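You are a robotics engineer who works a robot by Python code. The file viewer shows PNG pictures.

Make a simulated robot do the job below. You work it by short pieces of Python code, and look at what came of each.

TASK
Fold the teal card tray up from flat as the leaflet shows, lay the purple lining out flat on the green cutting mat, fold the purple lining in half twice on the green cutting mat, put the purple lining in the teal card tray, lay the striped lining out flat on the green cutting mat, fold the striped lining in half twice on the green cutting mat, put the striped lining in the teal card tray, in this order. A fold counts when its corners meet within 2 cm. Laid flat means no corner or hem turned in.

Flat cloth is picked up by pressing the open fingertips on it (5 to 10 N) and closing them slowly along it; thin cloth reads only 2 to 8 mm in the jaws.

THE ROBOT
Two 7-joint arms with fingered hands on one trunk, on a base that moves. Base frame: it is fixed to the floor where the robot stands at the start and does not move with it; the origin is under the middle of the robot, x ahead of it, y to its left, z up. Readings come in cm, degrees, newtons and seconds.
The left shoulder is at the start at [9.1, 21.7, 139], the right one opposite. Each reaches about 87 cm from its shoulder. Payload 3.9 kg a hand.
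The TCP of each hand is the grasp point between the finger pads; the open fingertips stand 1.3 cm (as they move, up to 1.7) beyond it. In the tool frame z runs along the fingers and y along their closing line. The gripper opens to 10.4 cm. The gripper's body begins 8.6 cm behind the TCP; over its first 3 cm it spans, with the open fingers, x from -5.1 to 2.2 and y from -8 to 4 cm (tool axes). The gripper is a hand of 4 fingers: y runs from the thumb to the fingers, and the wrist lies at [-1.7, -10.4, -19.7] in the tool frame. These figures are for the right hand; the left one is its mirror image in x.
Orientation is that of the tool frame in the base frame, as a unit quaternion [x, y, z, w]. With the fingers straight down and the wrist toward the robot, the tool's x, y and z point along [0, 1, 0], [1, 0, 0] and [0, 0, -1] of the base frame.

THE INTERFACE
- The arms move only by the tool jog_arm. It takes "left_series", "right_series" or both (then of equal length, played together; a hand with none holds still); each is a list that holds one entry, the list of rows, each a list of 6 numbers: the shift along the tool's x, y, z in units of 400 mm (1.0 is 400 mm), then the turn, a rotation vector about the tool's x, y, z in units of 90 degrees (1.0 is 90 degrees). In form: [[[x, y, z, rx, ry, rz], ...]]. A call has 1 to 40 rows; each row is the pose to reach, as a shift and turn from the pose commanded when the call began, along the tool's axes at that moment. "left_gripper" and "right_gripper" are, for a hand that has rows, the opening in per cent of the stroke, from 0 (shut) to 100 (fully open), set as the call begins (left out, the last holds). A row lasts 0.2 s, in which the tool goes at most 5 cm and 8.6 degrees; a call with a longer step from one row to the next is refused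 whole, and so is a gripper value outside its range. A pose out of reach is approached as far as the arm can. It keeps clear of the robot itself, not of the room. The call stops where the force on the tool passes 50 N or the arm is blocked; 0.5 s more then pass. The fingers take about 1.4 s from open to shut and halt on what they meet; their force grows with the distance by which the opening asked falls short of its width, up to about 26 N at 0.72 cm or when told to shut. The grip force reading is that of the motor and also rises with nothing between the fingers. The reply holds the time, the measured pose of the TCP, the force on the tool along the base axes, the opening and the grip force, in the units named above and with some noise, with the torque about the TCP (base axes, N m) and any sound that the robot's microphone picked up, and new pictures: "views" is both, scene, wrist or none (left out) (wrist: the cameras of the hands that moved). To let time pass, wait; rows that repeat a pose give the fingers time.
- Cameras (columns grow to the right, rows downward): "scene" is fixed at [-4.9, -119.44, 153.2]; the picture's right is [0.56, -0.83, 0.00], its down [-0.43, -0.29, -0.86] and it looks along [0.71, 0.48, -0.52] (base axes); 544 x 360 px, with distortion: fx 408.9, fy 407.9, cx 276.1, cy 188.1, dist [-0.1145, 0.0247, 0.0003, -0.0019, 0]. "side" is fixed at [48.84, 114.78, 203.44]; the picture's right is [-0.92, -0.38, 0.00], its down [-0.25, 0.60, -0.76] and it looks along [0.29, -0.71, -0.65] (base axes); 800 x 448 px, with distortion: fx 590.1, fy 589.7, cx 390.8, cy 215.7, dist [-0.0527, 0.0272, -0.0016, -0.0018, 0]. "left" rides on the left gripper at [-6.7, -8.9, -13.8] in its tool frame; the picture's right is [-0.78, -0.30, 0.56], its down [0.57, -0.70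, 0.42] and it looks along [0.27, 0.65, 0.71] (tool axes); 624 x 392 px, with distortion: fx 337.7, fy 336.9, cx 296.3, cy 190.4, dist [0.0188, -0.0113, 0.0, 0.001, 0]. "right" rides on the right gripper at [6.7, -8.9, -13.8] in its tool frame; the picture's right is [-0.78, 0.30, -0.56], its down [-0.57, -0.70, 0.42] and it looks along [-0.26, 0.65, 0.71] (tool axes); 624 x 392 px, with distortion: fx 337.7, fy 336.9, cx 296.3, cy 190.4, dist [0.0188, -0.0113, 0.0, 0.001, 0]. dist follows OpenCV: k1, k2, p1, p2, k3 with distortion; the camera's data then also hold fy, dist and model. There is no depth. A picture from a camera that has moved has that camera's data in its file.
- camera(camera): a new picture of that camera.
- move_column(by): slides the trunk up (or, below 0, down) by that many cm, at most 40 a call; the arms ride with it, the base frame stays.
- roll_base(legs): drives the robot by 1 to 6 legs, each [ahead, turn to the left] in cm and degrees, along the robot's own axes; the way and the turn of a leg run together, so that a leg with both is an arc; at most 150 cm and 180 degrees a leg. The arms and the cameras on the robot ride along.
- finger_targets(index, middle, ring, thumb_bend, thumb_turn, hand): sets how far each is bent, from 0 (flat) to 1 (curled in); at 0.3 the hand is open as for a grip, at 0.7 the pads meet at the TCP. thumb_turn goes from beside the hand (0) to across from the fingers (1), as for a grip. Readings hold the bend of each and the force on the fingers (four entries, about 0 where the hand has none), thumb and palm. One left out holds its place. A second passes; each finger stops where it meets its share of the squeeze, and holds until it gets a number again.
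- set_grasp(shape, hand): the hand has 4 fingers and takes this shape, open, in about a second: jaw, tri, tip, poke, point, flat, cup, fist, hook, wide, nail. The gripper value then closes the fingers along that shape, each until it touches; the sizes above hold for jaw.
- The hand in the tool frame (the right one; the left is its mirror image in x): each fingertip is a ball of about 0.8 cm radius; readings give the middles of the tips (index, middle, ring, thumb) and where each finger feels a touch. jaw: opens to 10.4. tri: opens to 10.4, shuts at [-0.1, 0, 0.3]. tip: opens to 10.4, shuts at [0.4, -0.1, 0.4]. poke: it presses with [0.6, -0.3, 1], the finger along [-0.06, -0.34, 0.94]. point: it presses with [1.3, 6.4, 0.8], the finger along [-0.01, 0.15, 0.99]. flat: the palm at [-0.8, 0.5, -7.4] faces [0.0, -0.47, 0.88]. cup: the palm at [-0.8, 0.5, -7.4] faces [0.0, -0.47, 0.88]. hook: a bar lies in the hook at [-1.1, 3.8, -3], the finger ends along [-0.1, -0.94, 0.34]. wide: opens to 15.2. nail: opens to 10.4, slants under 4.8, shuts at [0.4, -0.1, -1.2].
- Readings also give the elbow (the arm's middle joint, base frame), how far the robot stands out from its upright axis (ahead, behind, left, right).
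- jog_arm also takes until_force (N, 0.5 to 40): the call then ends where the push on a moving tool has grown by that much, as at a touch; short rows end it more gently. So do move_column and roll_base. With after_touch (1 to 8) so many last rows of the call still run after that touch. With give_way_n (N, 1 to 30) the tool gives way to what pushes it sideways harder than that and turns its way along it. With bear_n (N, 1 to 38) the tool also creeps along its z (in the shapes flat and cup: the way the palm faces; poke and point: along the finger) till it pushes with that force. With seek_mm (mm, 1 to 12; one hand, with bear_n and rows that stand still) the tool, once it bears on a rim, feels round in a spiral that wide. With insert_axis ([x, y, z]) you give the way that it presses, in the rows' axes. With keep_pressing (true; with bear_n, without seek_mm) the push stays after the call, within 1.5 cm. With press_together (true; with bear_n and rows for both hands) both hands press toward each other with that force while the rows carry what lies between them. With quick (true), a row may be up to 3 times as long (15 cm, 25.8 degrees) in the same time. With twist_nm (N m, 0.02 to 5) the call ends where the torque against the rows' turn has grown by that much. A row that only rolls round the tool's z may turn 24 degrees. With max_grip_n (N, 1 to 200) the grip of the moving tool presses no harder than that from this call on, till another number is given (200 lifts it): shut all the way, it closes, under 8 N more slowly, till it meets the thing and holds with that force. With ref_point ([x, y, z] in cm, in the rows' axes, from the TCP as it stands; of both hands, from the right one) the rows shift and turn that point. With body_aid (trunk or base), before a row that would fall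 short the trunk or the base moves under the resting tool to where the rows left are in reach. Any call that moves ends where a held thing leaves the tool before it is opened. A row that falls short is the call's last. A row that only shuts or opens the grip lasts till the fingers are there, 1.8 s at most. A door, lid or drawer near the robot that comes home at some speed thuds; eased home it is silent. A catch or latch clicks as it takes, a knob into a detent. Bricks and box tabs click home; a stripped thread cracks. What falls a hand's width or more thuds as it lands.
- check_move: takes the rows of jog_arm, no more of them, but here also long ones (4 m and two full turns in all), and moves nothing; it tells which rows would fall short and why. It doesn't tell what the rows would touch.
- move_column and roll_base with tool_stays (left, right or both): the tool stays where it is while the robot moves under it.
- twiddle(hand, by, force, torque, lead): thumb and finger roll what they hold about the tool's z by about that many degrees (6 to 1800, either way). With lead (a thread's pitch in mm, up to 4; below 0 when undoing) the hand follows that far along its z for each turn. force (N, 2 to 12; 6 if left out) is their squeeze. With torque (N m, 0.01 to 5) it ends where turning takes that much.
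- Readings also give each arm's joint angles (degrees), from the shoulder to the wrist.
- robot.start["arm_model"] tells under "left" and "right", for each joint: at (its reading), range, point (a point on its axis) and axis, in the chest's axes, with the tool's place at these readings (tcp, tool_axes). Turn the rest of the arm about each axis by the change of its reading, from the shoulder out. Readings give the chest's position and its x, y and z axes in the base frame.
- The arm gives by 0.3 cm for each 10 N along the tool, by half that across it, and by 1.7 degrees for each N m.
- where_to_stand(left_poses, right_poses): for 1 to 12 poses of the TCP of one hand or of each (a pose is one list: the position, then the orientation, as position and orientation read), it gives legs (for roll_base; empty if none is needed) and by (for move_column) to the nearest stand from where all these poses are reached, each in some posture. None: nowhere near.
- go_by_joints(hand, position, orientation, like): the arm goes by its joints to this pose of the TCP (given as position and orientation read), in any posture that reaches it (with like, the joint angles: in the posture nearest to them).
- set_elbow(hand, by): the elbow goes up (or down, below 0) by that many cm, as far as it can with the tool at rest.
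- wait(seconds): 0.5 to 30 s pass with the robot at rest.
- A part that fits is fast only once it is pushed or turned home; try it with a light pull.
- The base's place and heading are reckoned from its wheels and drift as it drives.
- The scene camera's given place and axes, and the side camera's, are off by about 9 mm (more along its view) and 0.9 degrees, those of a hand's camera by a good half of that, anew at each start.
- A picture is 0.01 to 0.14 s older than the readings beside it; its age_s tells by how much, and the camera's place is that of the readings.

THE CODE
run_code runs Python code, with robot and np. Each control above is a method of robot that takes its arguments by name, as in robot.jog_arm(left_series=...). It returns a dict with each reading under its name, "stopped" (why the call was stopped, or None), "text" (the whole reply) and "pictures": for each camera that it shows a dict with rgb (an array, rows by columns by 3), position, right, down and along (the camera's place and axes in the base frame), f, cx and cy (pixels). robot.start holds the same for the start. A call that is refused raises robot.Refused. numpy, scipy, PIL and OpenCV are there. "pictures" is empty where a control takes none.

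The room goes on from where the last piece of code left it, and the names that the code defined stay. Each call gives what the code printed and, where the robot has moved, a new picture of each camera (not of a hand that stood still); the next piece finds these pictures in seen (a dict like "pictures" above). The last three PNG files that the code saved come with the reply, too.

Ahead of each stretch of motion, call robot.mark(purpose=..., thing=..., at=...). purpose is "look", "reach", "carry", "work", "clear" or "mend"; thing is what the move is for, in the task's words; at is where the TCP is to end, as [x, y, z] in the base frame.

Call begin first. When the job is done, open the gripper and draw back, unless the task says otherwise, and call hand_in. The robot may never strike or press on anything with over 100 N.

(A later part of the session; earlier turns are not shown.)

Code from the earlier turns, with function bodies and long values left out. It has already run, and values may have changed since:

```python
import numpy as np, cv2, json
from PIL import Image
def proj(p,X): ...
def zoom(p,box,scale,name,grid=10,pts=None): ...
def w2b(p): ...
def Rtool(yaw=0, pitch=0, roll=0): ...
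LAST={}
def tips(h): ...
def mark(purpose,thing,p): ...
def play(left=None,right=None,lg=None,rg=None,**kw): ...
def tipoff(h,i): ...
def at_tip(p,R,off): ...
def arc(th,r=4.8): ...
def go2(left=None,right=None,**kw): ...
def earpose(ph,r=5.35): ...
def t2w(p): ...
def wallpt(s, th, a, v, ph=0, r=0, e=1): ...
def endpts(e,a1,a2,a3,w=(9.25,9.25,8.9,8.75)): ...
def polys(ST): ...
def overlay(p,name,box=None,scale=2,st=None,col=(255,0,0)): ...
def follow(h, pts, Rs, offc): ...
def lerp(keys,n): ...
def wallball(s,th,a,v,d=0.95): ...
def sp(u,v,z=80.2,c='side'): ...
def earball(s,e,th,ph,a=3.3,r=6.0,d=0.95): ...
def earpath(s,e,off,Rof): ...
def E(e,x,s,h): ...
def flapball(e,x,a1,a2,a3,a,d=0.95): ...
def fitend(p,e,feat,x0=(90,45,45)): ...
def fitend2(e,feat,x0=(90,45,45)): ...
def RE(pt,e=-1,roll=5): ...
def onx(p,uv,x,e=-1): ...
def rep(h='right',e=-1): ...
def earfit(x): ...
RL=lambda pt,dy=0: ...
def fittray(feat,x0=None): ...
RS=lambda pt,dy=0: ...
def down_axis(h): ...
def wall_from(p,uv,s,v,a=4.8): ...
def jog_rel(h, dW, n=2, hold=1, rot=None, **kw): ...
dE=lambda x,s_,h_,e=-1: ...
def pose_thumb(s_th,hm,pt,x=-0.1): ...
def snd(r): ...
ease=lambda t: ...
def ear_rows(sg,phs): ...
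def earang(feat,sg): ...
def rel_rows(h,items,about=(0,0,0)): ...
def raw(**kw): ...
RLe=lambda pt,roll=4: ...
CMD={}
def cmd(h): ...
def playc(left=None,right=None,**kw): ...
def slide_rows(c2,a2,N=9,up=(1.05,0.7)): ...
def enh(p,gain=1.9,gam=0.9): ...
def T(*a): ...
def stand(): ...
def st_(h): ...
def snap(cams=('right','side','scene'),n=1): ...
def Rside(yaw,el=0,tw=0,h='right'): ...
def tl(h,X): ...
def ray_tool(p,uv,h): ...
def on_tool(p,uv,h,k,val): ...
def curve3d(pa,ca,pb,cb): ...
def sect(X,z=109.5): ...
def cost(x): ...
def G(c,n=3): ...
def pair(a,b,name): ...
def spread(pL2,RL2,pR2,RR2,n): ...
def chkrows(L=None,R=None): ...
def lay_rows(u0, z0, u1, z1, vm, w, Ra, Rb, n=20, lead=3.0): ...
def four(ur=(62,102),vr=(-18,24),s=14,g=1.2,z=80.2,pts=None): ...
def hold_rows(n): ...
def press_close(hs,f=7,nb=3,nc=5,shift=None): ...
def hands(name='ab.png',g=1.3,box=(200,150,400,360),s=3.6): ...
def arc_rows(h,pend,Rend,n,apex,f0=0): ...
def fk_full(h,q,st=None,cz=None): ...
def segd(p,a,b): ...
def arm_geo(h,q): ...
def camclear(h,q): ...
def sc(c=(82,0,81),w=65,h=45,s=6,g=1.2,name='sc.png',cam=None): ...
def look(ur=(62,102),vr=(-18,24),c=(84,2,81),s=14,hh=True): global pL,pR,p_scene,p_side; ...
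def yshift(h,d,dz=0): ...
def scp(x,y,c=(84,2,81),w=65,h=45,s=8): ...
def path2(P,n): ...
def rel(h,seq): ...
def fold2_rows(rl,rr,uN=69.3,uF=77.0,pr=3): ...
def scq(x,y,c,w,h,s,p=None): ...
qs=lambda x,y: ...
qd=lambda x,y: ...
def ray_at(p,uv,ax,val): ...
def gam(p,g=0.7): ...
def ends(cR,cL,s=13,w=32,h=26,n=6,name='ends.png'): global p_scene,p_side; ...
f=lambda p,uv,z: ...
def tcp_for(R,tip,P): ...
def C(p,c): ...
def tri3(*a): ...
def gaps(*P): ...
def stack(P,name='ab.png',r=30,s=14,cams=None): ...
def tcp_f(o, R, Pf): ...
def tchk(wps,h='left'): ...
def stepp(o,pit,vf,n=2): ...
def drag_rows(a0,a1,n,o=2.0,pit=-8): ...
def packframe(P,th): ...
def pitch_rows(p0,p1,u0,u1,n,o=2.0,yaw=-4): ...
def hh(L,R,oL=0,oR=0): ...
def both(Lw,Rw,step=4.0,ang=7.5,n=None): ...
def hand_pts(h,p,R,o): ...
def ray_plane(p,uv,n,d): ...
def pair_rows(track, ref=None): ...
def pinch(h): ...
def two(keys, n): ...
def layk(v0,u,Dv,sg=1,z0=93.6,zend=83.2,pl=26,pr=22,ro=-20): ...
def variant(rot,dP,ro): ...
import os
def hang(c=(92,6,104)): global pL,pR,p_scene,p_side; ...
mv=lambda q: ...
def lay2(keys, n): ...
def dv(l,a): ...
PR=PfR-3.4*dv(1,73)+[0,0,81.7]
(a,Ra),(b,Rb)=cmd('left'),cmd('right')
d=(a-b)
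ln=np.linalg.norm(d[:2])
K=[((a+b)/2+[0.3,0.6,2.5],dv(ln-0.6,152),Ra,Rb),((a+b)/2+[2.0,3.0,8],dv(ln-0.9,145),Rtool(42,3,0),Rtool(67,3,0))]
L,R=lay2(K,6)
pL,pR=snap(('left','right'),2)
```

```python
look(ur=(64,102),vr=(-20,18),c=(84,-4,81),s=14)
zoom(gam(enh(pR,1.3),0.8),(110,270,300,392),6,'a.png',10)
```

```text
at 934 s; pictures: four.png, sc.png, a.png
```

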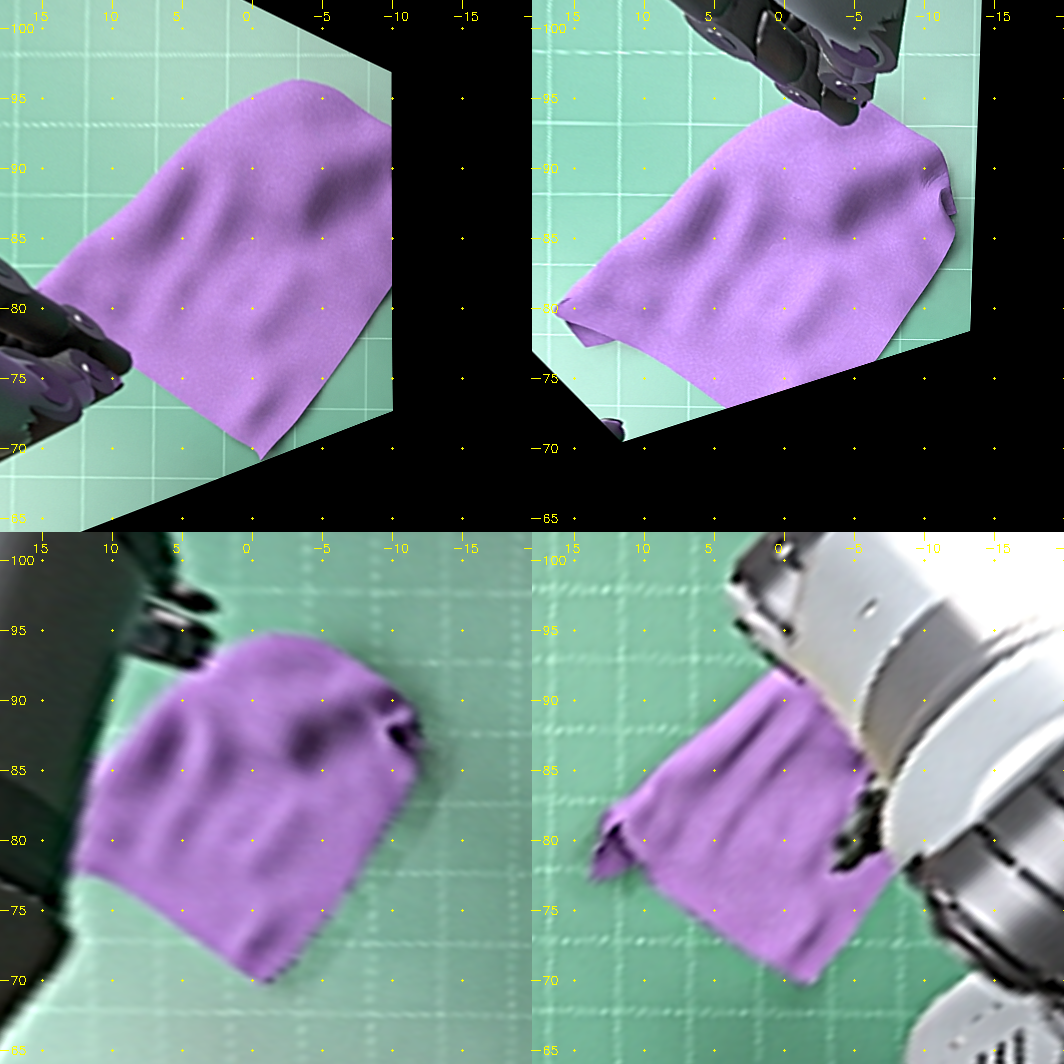

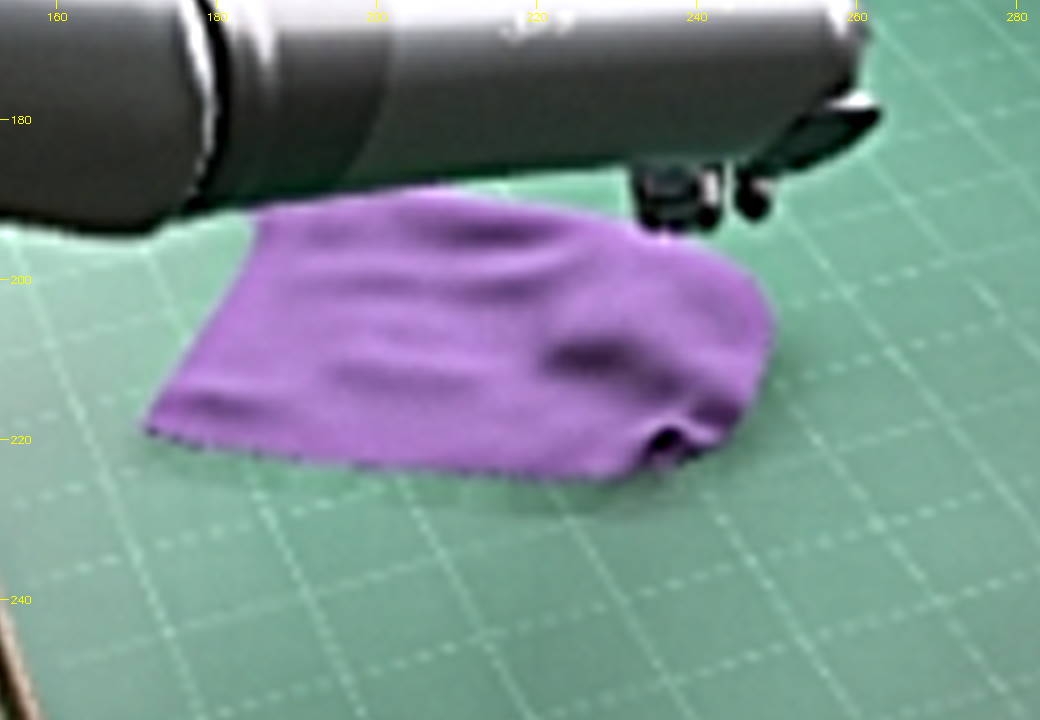

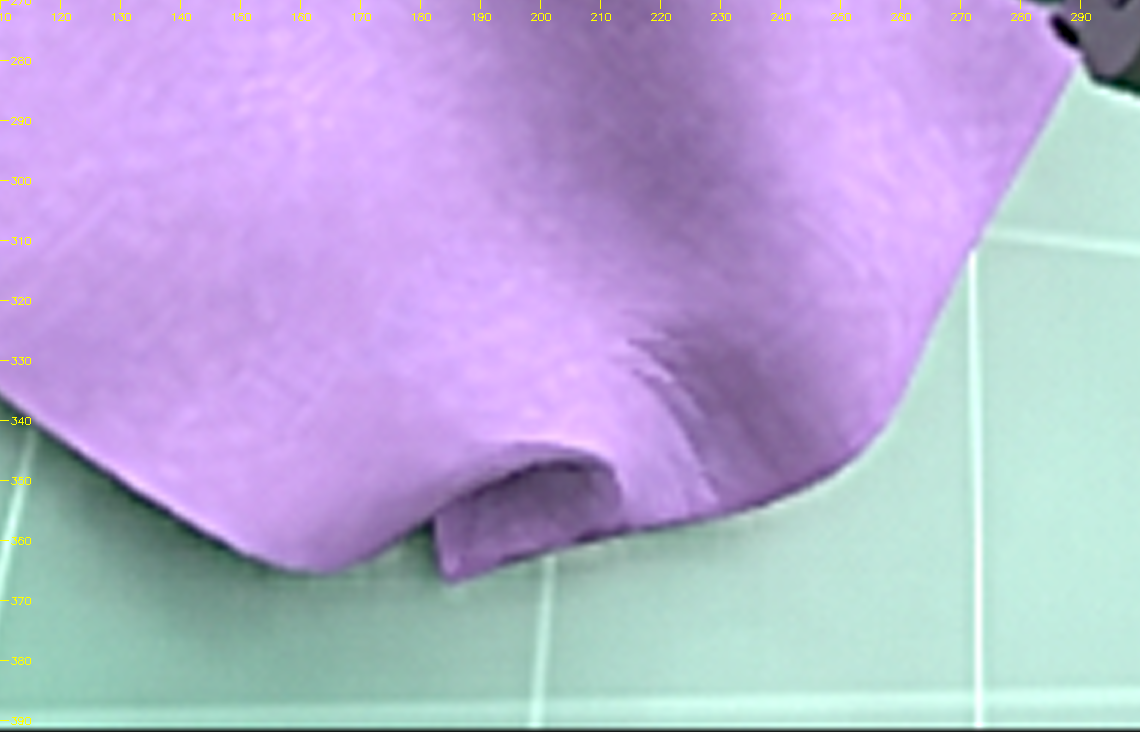

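```python
p_scene=G('scene',8)
zoom(gam(enh(p_scene,1.3),0.9),(220,205,255,232),25,'a.png',5)
print(T((pR,(200,345)),(p_scene,(236.5,218.3))))
print(T((pR,(212,354)),(p_scene,(239,221))))
print(T((pR,(163,365)),(p_scene,(229,225))))
print(ray_at(pR,(185,366),2,80.4),ray_at(pR,(257,341),2,80.8),ray_at(pL,(399,388),2,80.4))
for z in (81,81.5,82,82.5): 
    q=ray_at(pR,(200,345),2,z);print(q,np.round(np.ravel(proj(p_scene,w2b(q))),1))
```

```text
(array([ 87.3, -11.3,  81.4]), array([[ 1.3,  0.1],
       [-0.2,  0.1]]))
(array([ 88.2, -11.6,  80.6]), array([[-3.2, -0. ],
       [ 0.5, -0.3]]))
(array([ 85. , -12.2,  80.6]), array([[-8.2, -0.7],
       [ 1.4, -0.6]]))
[ 86.8 -12.3  80.4] [ 91.4 -10.8  80.8] [69.2 -0.7 80.4]
[ 87.4 -11.2  81. ] [236.5 219.4]
[ 87.2 -11.3  81.5] [235.9 218.4]
[ 87.  -11.3  82. ] [235.2 217.2]
[ 86.8 -11.4  82.5] [234.6 216.2]
at 934 s; pictures: a.png
```

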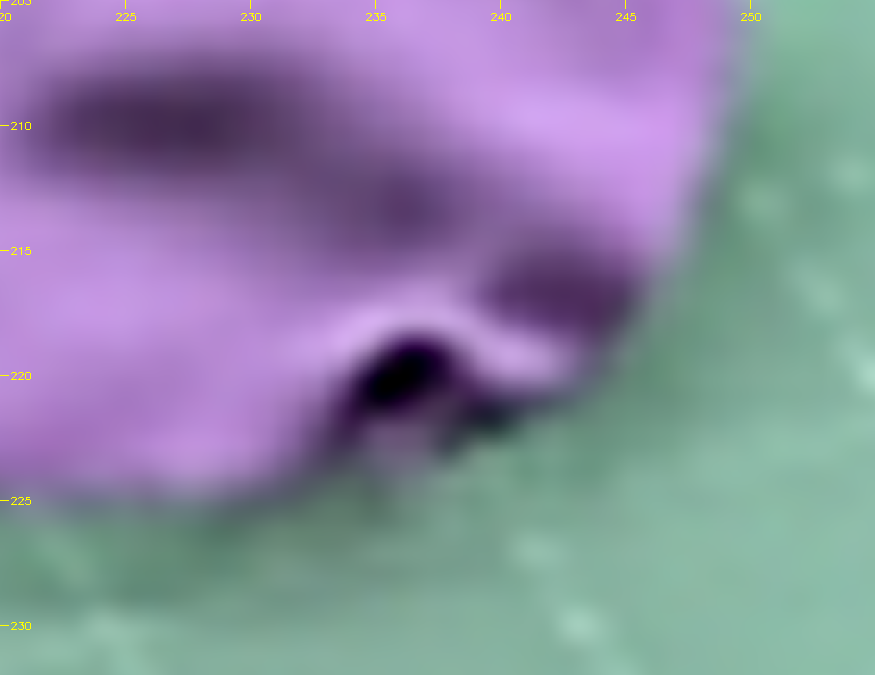

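```python
RLg,RRg=Rtool(43,-2.5,0),Rtool(72,-2.5,0)
PL=np.array([73.3,0.9,81.7])-3.4*dv(1,43);PR=np.array([87.9,-8.1,81.7])-3.4*dv(1,72)
mark('mend','purple lining',PR)
L,R=both([(PL+[0,0,3],RLg),(PL+[0,0,0.35],RLg)],[(PR+[0,0,3],RRg),(PR+[0,0,0.45],RRg)],1.6,7);print(len(L),min(hh(L,R,5.2,5.2)));assert chkrows(L,R)
play(L,R,50,50);st_('left');st_('right');print(np.round(tips('left'),2),np.round(tips('right'),2))
def lrz(box=(170,130,420,370),s=2.8,n=2):
    global pL,pR
    pL,pR=snap(('left','right'),n)
    zoom(gam(enh(pL,1.2),.8),box,s,'a_.png',20);zoom(gam(enh(pR,1.2),.8),box,s,'b_.png',20);pair('a_.png','b_.png','lr.png');os.remove('a_.png');os.remove('b_.png')
lrz()
```

```text
7 (4.0, 38, 38)
  > stops so far: 2, the hardest at 80 N
left 936.5 None p [71.04 -1.45 82.13] F [ 0.4 -0.1 -0.2] open 5.13 grip 0.0 ff [0.0, 0.0, 0.0, 0.1, 0.1, 0.0] bend [0.5, 0.5, 0.5, 0.5, 1.0]
right 936.5 None p [ 86.82 -11.21  82.08] F [-0.1  0.3 -0.5] open 4.93 grip 0.0 ff [0.0, 0.0, 0.1, 0.0, 0.1, 0.0] bend [0.5, 0.5, 0.5, 0.52, 1.0]
[[74.2   0.1  81.53]
 [72.8   1.69 81.51]
 [71.33  3.08 81.86]
 [68.48 -3.8  82.01]] [[ 86.89  -7.68  81.56]
 [ 88.88  -8.33  81.55]
 [ 90.91  -9.    81.9 ]
 [ 85.78 -14.53  81.97]]
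at 937 s; pictures: scene, right, left, side, lr.png
```

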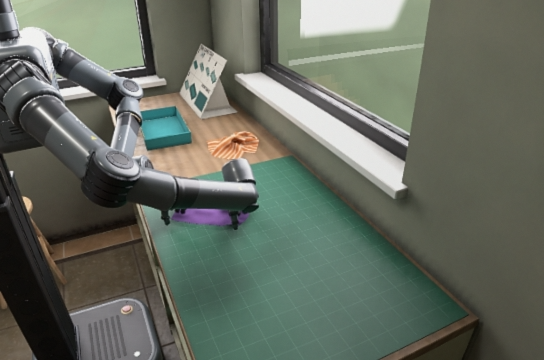

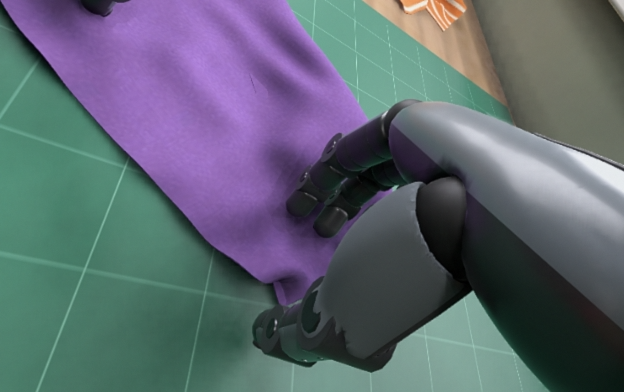

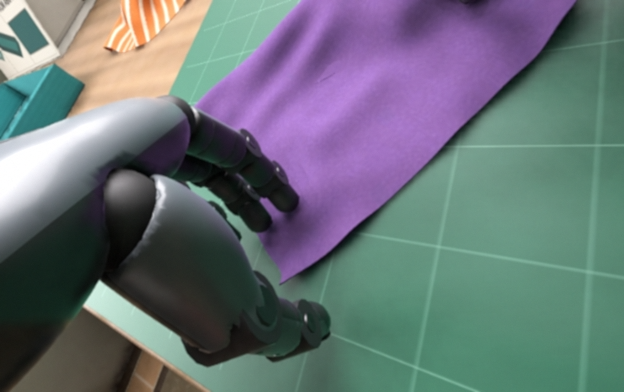

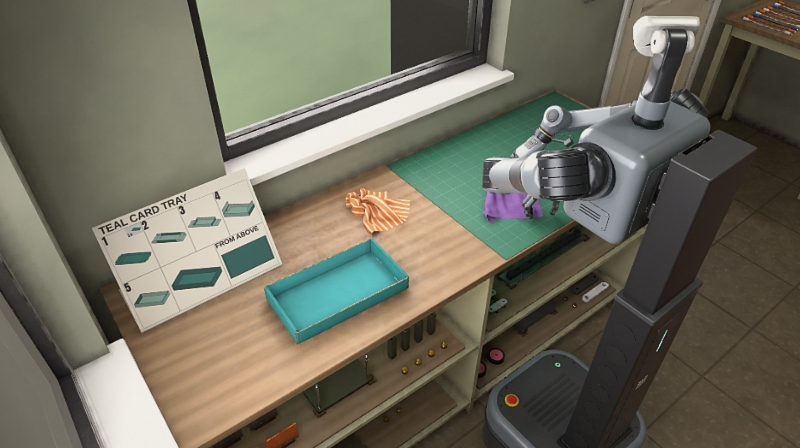

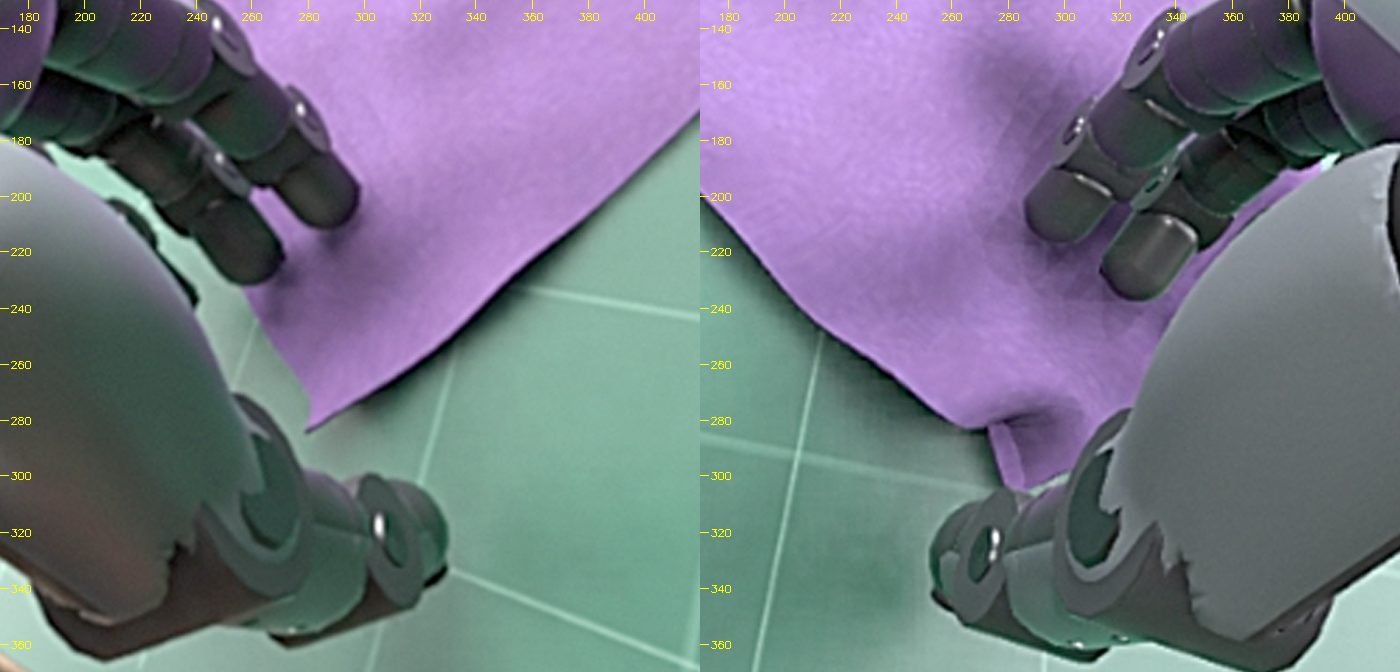

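```python
press_close(['left','right'],8,5,5)
CMD['left']=CMD['right']=None
lrz((190,150,410,350),3.2);print(np.round(tips('left'),2),np.round(tips('right'),2))
```

```text
> stops so far: 2, the hardest at 80 N
left 937.9 None p [70.91 -1.42 81.77] F [1.4 0.2 6.7] open 5.17 grip 0.0 ff [0.0, 0.1, 0.1, 0.0, 0.0, 0.0] bend [0.5, 0.5, 0.5, 0.5, 1.0]
right 937.9 None p [ 86.88 -11.16  81.71] F [-1.6 -0.1  8.6] open 5.17 grip 0.0 ff [0.0, 0.0, 0.1, 0.0, 0.0, 0.0] bend [0.5, 0.51, 0.5, 0.52, 1.0]
  > stops so far: 2, the hardest at 80 N
left 940.7 None p [70.88 -1.25 81.78] F [ 4.  -0.7  8.4] open 0.0 grip 0.2 ff [0.1, 0.0, 0.0, 0.0, 0.0, 0.1] bend [0.64, 0.71, 0.72, 0.7, 1.0]
right 940.7 None p [ 86.78 -10.85  81.7 ] F [-2.1  3.4 10. ] open 0.0 grip 13.3 ff [0.1, 0.0, 0.1, 0.0, 0.1, 0.1] bend [0.67, 0.7, 0.72, 0.7, 1.0]
[[72.43 -0.97 81.22]
 [70.43 -0.22 81.45]
 [69.    0.9  81.73]
 [70.41 -1.76 81.49]] [[ 86.34  -9.83  81.14]
 [ 88.03 -10.59  81.22]
 [ 89.62 -11.65  81.59]
 [ 86.52 -11.7   81.39]]
at 941 s; pictures: scene, right, left, side, lr.png
```

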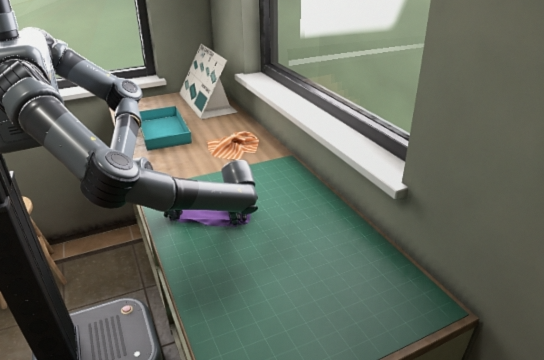

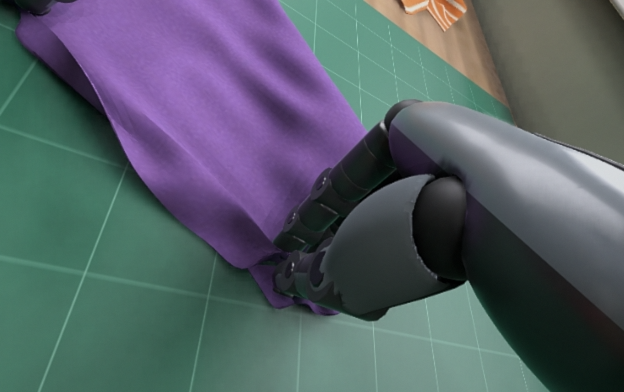

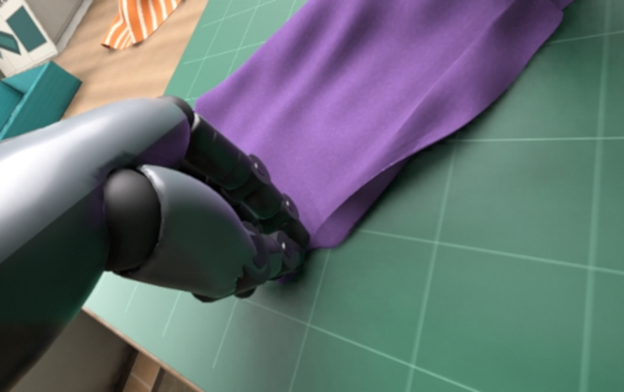

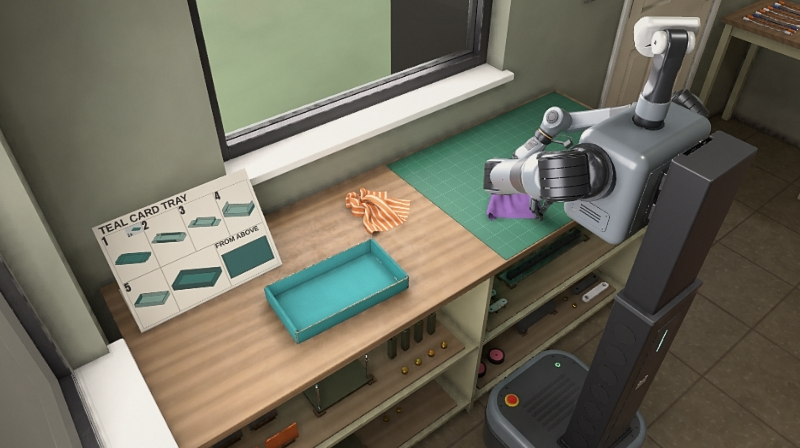

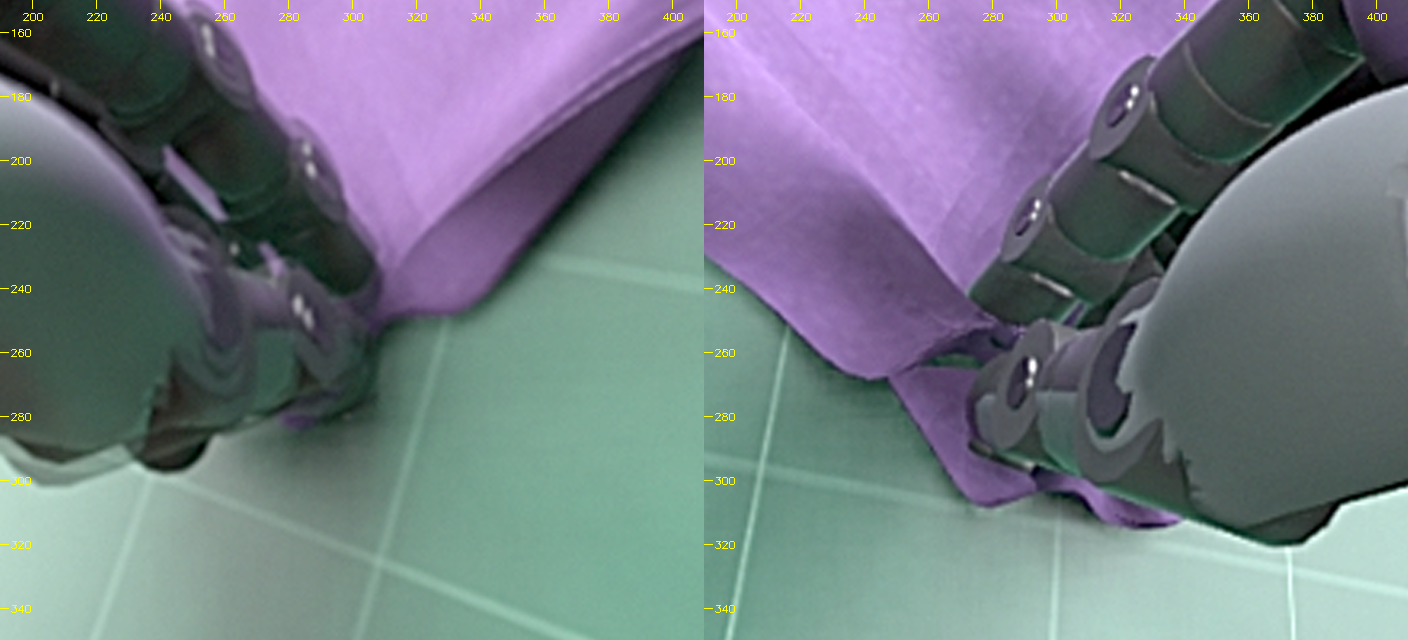

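```python
(a,Ra),(b,Rb)=cmd('left'),cmd('right')
mark('work','purple lining',(91,-7,109))
d=(a-b);ln=np.linalg.norm(d[:2]);an=np.degrees(np.arctan2(d[1],d[0]));print(ln,an)
K=[((a+b)/2+[0.2,0.4,2.2],dv(ln-0.7,an),Ra,Rb),((a+b)/2+[2.0,3.0,8],dv(ln-1.0,an-6),Rtool(35,2,0),Rtool(70,2,0))]
L,R=lay2(K,7);assert chkrows(L,R);print(min(hh(L,R)))
play(L,R,0,0);st_('left');st_('right')
pL,pR=snap(('left','right'),2)
Image.fromarray(np.hstack([gam(enh(pL,1.2),.8)['rgb'],gam(enh(pR,1.2),.8)['rgb']])).resize((1872,588)).save('lr.png')
```

```text
18.690282255576964 148.8824313775737
(3.2, 38, 38)
  > stops so far: 2, the hardest at 80 N
left 943.8 None p [73.85  2.07 89.28] F [-0.1 -1.3 -0.1] open 0.0 grip 25.8 ff [0.0, 0.0, 0.1, 0.0, 0.1, 0.0] bend [0.71, 0.71, 0.71, 0.7, 1.0]
right 943.8 None p [87.84 -8.83 89.18] F [-0.1 -0.1 -0.2] open 0.0 grip 25.5 ff [0.1, 0.0, 0.1, 0.1, 0.1, 0.0] bend [0.68, 0.69, 0.72, 0.7, 1.0]
at 944 s; pictures: scene, right, left, side, lr.png
```

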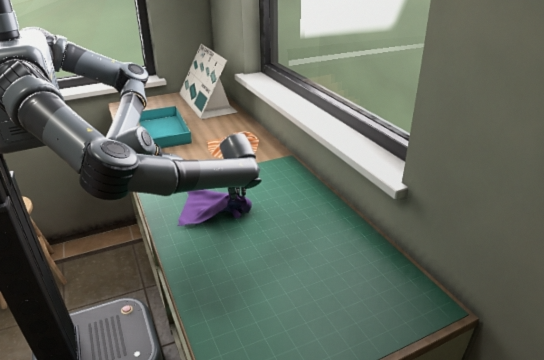

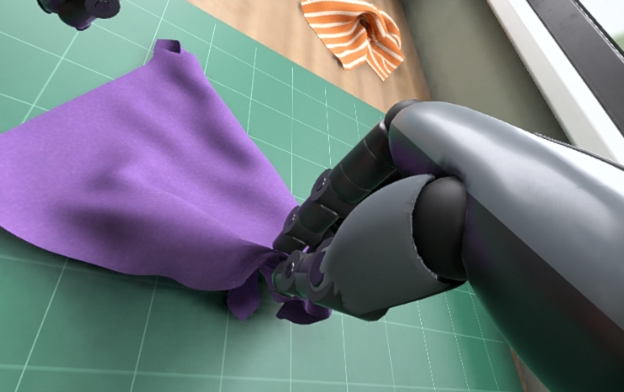

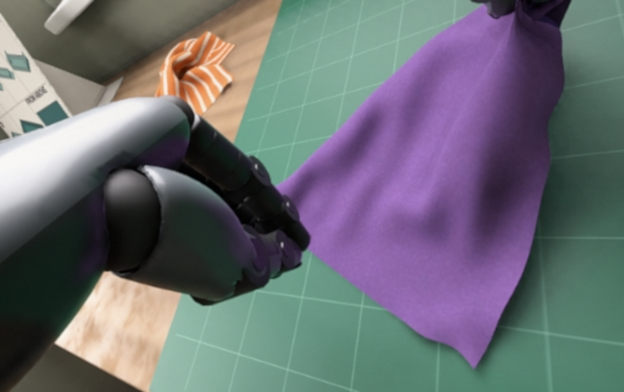

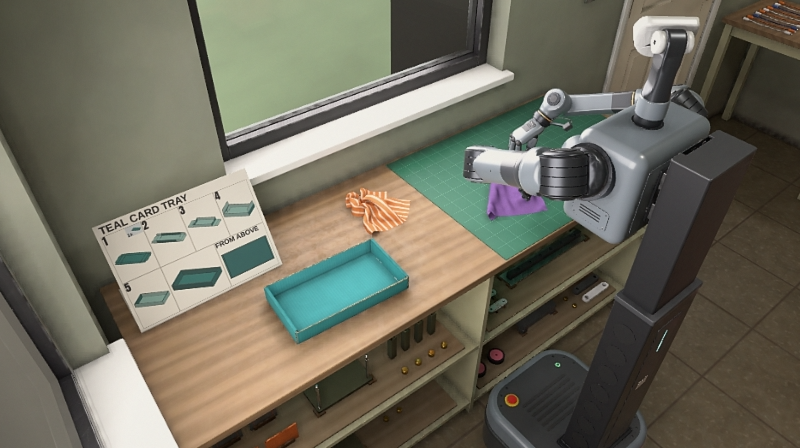

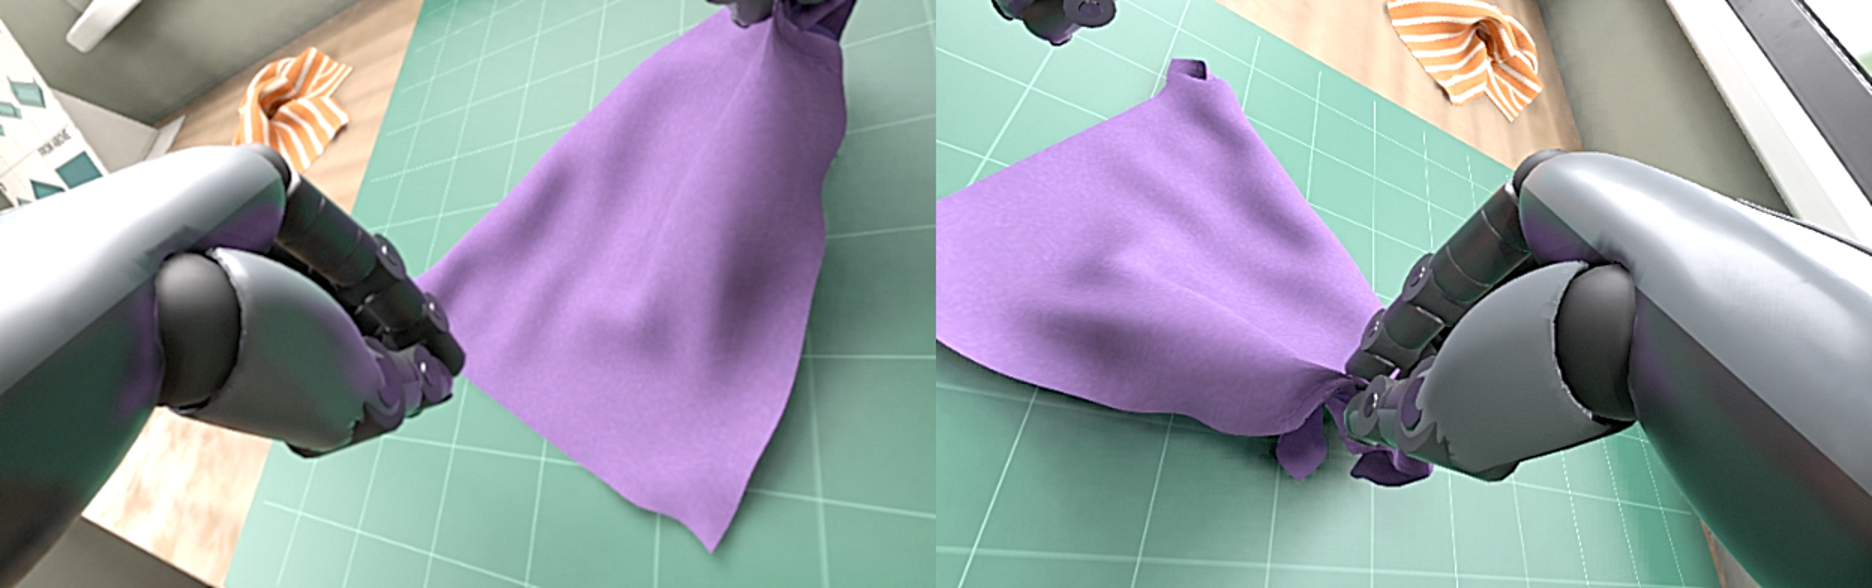

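```python
look(ur=(64,102),vr=(-20,18),c=(84,-4,84),s=14)
zoom(gam(enh(pR,1.4),0.7),(200,220,360,340),6,'a.png',10)
```

```text
at 944 s; pictures: four.png, sc.png, a.png
```

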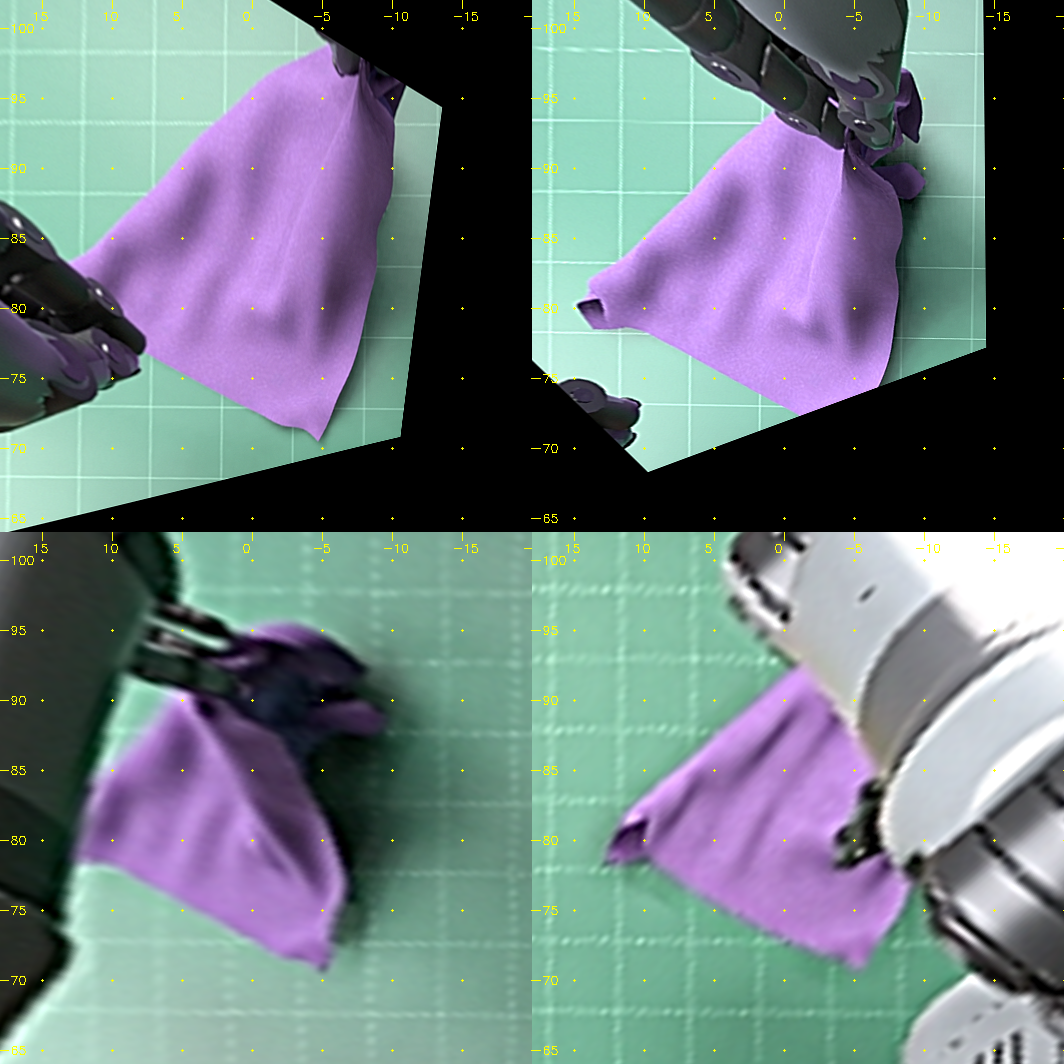

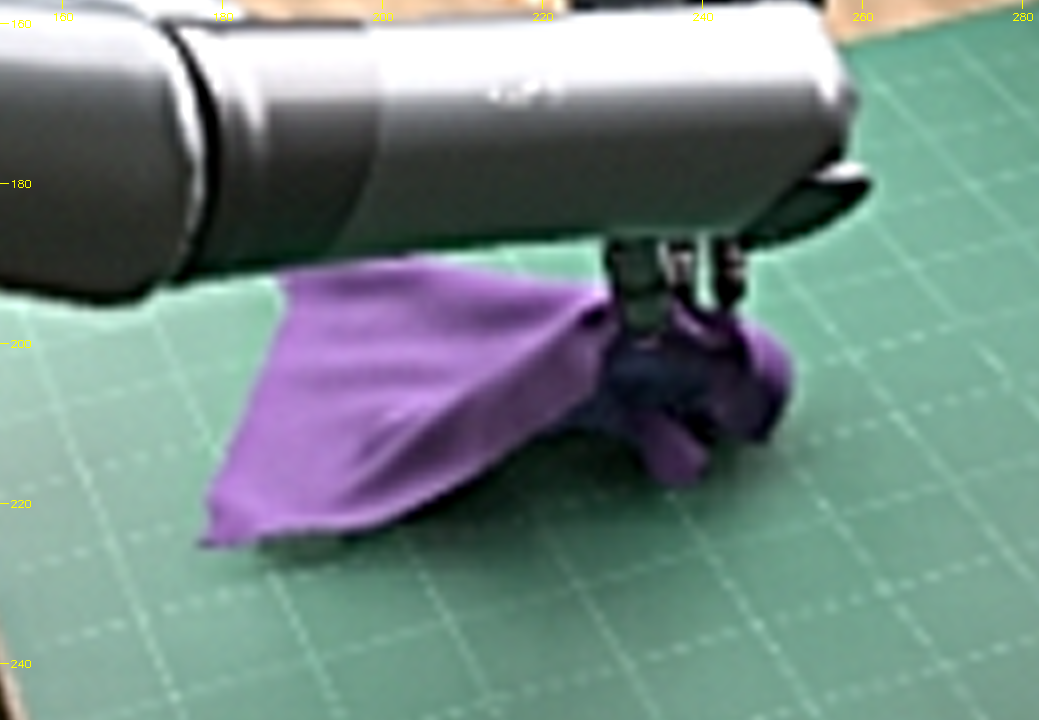

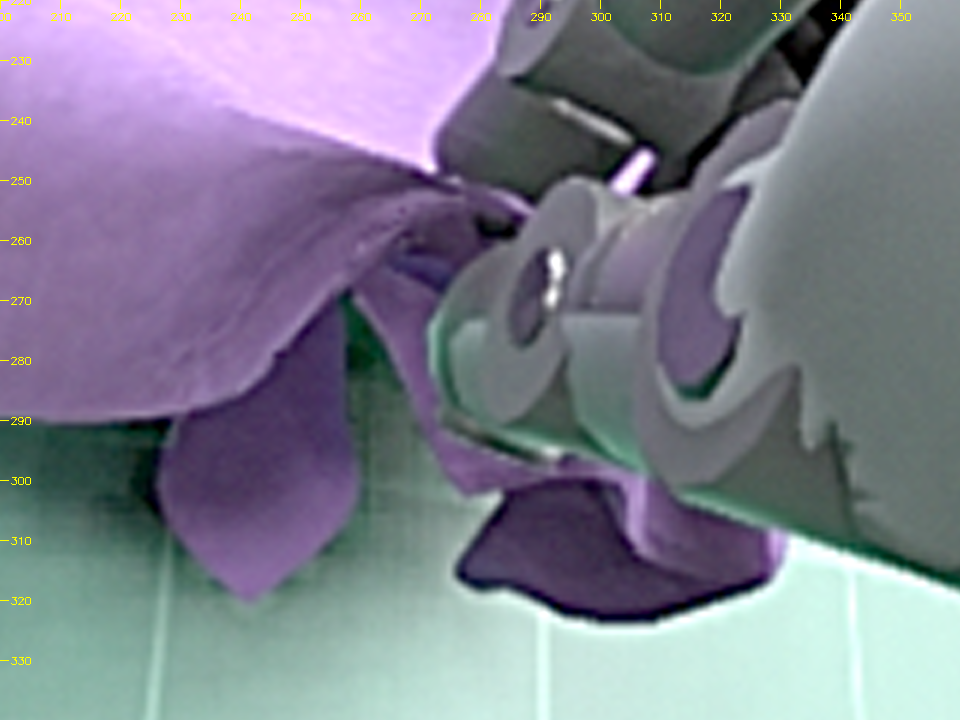

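```python
Bc=np.array([70.6,-4.7,81.7]);RLg=Rtool(22,-1.8,0);PL=Bc+dv(5.2-3.4,22)
mark('mend','purple lining',PL)
b,Rb=cmd('right')
L,R=both([(PL+[0,0.5,3],RLg),(PL+[0,0,0.35],RLg)],[((86,-9,86.8),Rtool(76,2,0))],1.8,7);print(len(L),min(hh(L,R,5.2,0)));assert chkrows(L,R)
play(L,R,50,None);st_('left');print(np.round(tips('left'),2))
lrz()
```

```text
6 (4.6, 38, 38)
  > stops so far: 2, the hardest at 80 N
left 945.8 None p [72.3  -4.15 81.83] F [-0.4 -0.8 -0.9] open 5.04 grip 0.1 ff [0.0, 0.0, 0.0, 0.0, 0.0, 0.0] bend [0.5, 0.5, 0.5, 0.52, 1.0]
[[75.74 -3.85 81.37]
 [74.97 -1.86 81.39]
 [74.17  0.1  81.72]
 [69.05 -5.6  81.59]]
at 946 s; pictures: scene, right, left, side, lr.png
```

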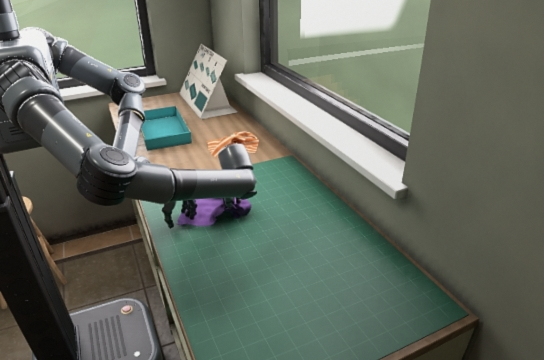

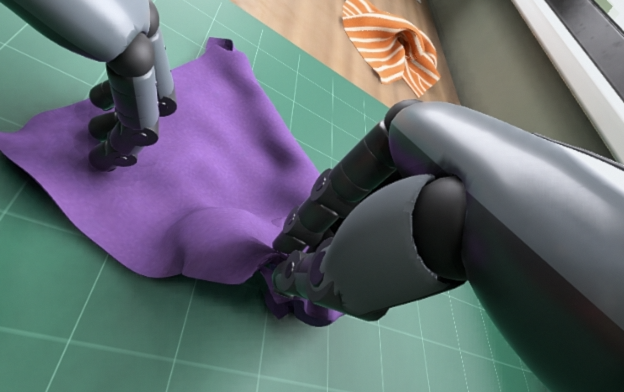

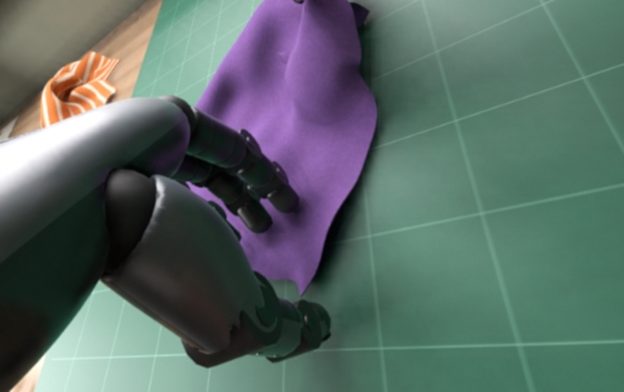

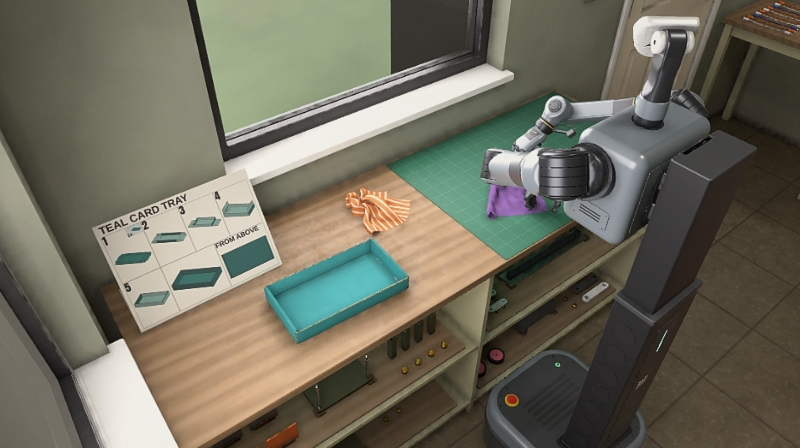

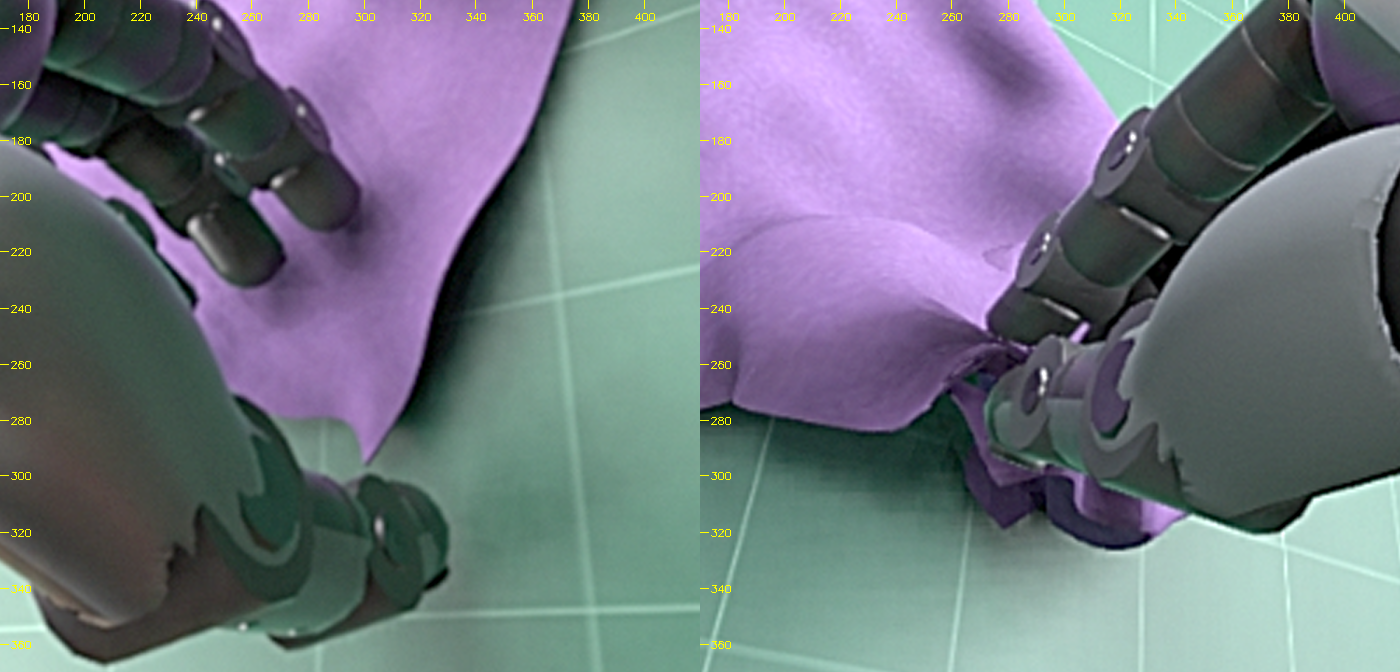

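```python
press_close(['left'],8,4,5);CMD['left']=None
(a,Ra),(b,Rb)=cmd('left'),cmd('right')
mark('work','purple lining',(91,-7,109))
L,R=both([(a+[0.3,0.2,2.5],Ra),((75,0.5,90),Rtool(18,2,-8))],[((87.5,-8,90),Rtool(70,2,0))],1.8,7);print(len(L),min(hh(L,R,0,0)));assert chkrows(L,R)
play(L,R,0,0);st_('left');st_('right')
pL,pR=snap(('left','right'),2)
Image.fromarray(np.hstack([gam(enh(pL,1.2),.8)['rgb'],gam(enh(pR,1.2),.8)['rgb']])).resize((1872,588)).save('lr.png')
```

```text
> stops so far: 2, the hardest at 80 N
left 947.4 None p [72.36 -4.17 81.54] F [-0.9  0.6  8.7] open 5.16 grip 0.1 ff [0.1, 0.0, 0.1, 0.0, 0.0, 0.0] bend [0.51, 0.51, 0.5, 0.5, 1.0]
  > stops so far: 2, the hardest at 80 N
left 949.8 None p [72.47 -4.14 81.73] F [1.7 0.1 8.4] open 0.28 grip 0.1 ff [0.1, 0.0, 0.0, 0.0, 0.0, 0.0] bend [0.69, 0.71, 0.71, 0.67, 1.0]
6 (4.9, 38, 38)
  > stops so far: 2, the hardest at 80 N
left 952.3 None p [74.96  0.57 89.75] F [0.  0.1 0.5] open 0.0 grip 25.8 ff [0.0, 0.0, 0.1, 0.0, 0.0, 0.0] bend [0.7, 0.71, 0.71, 0.7, 1.0]
right 952.3 None p [87.51 -8.1  89.91] F [-0.1 -0.2  1. ] open 0.0 grip 26.3 ff [0.1, 0.0, 0.0, 0.0, 0.1, 0.1] bend [0.68, 0.69, 0.72, 0.7, 1.0]
at 955 s; pictures: scene, right, left, side, lr.png
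```

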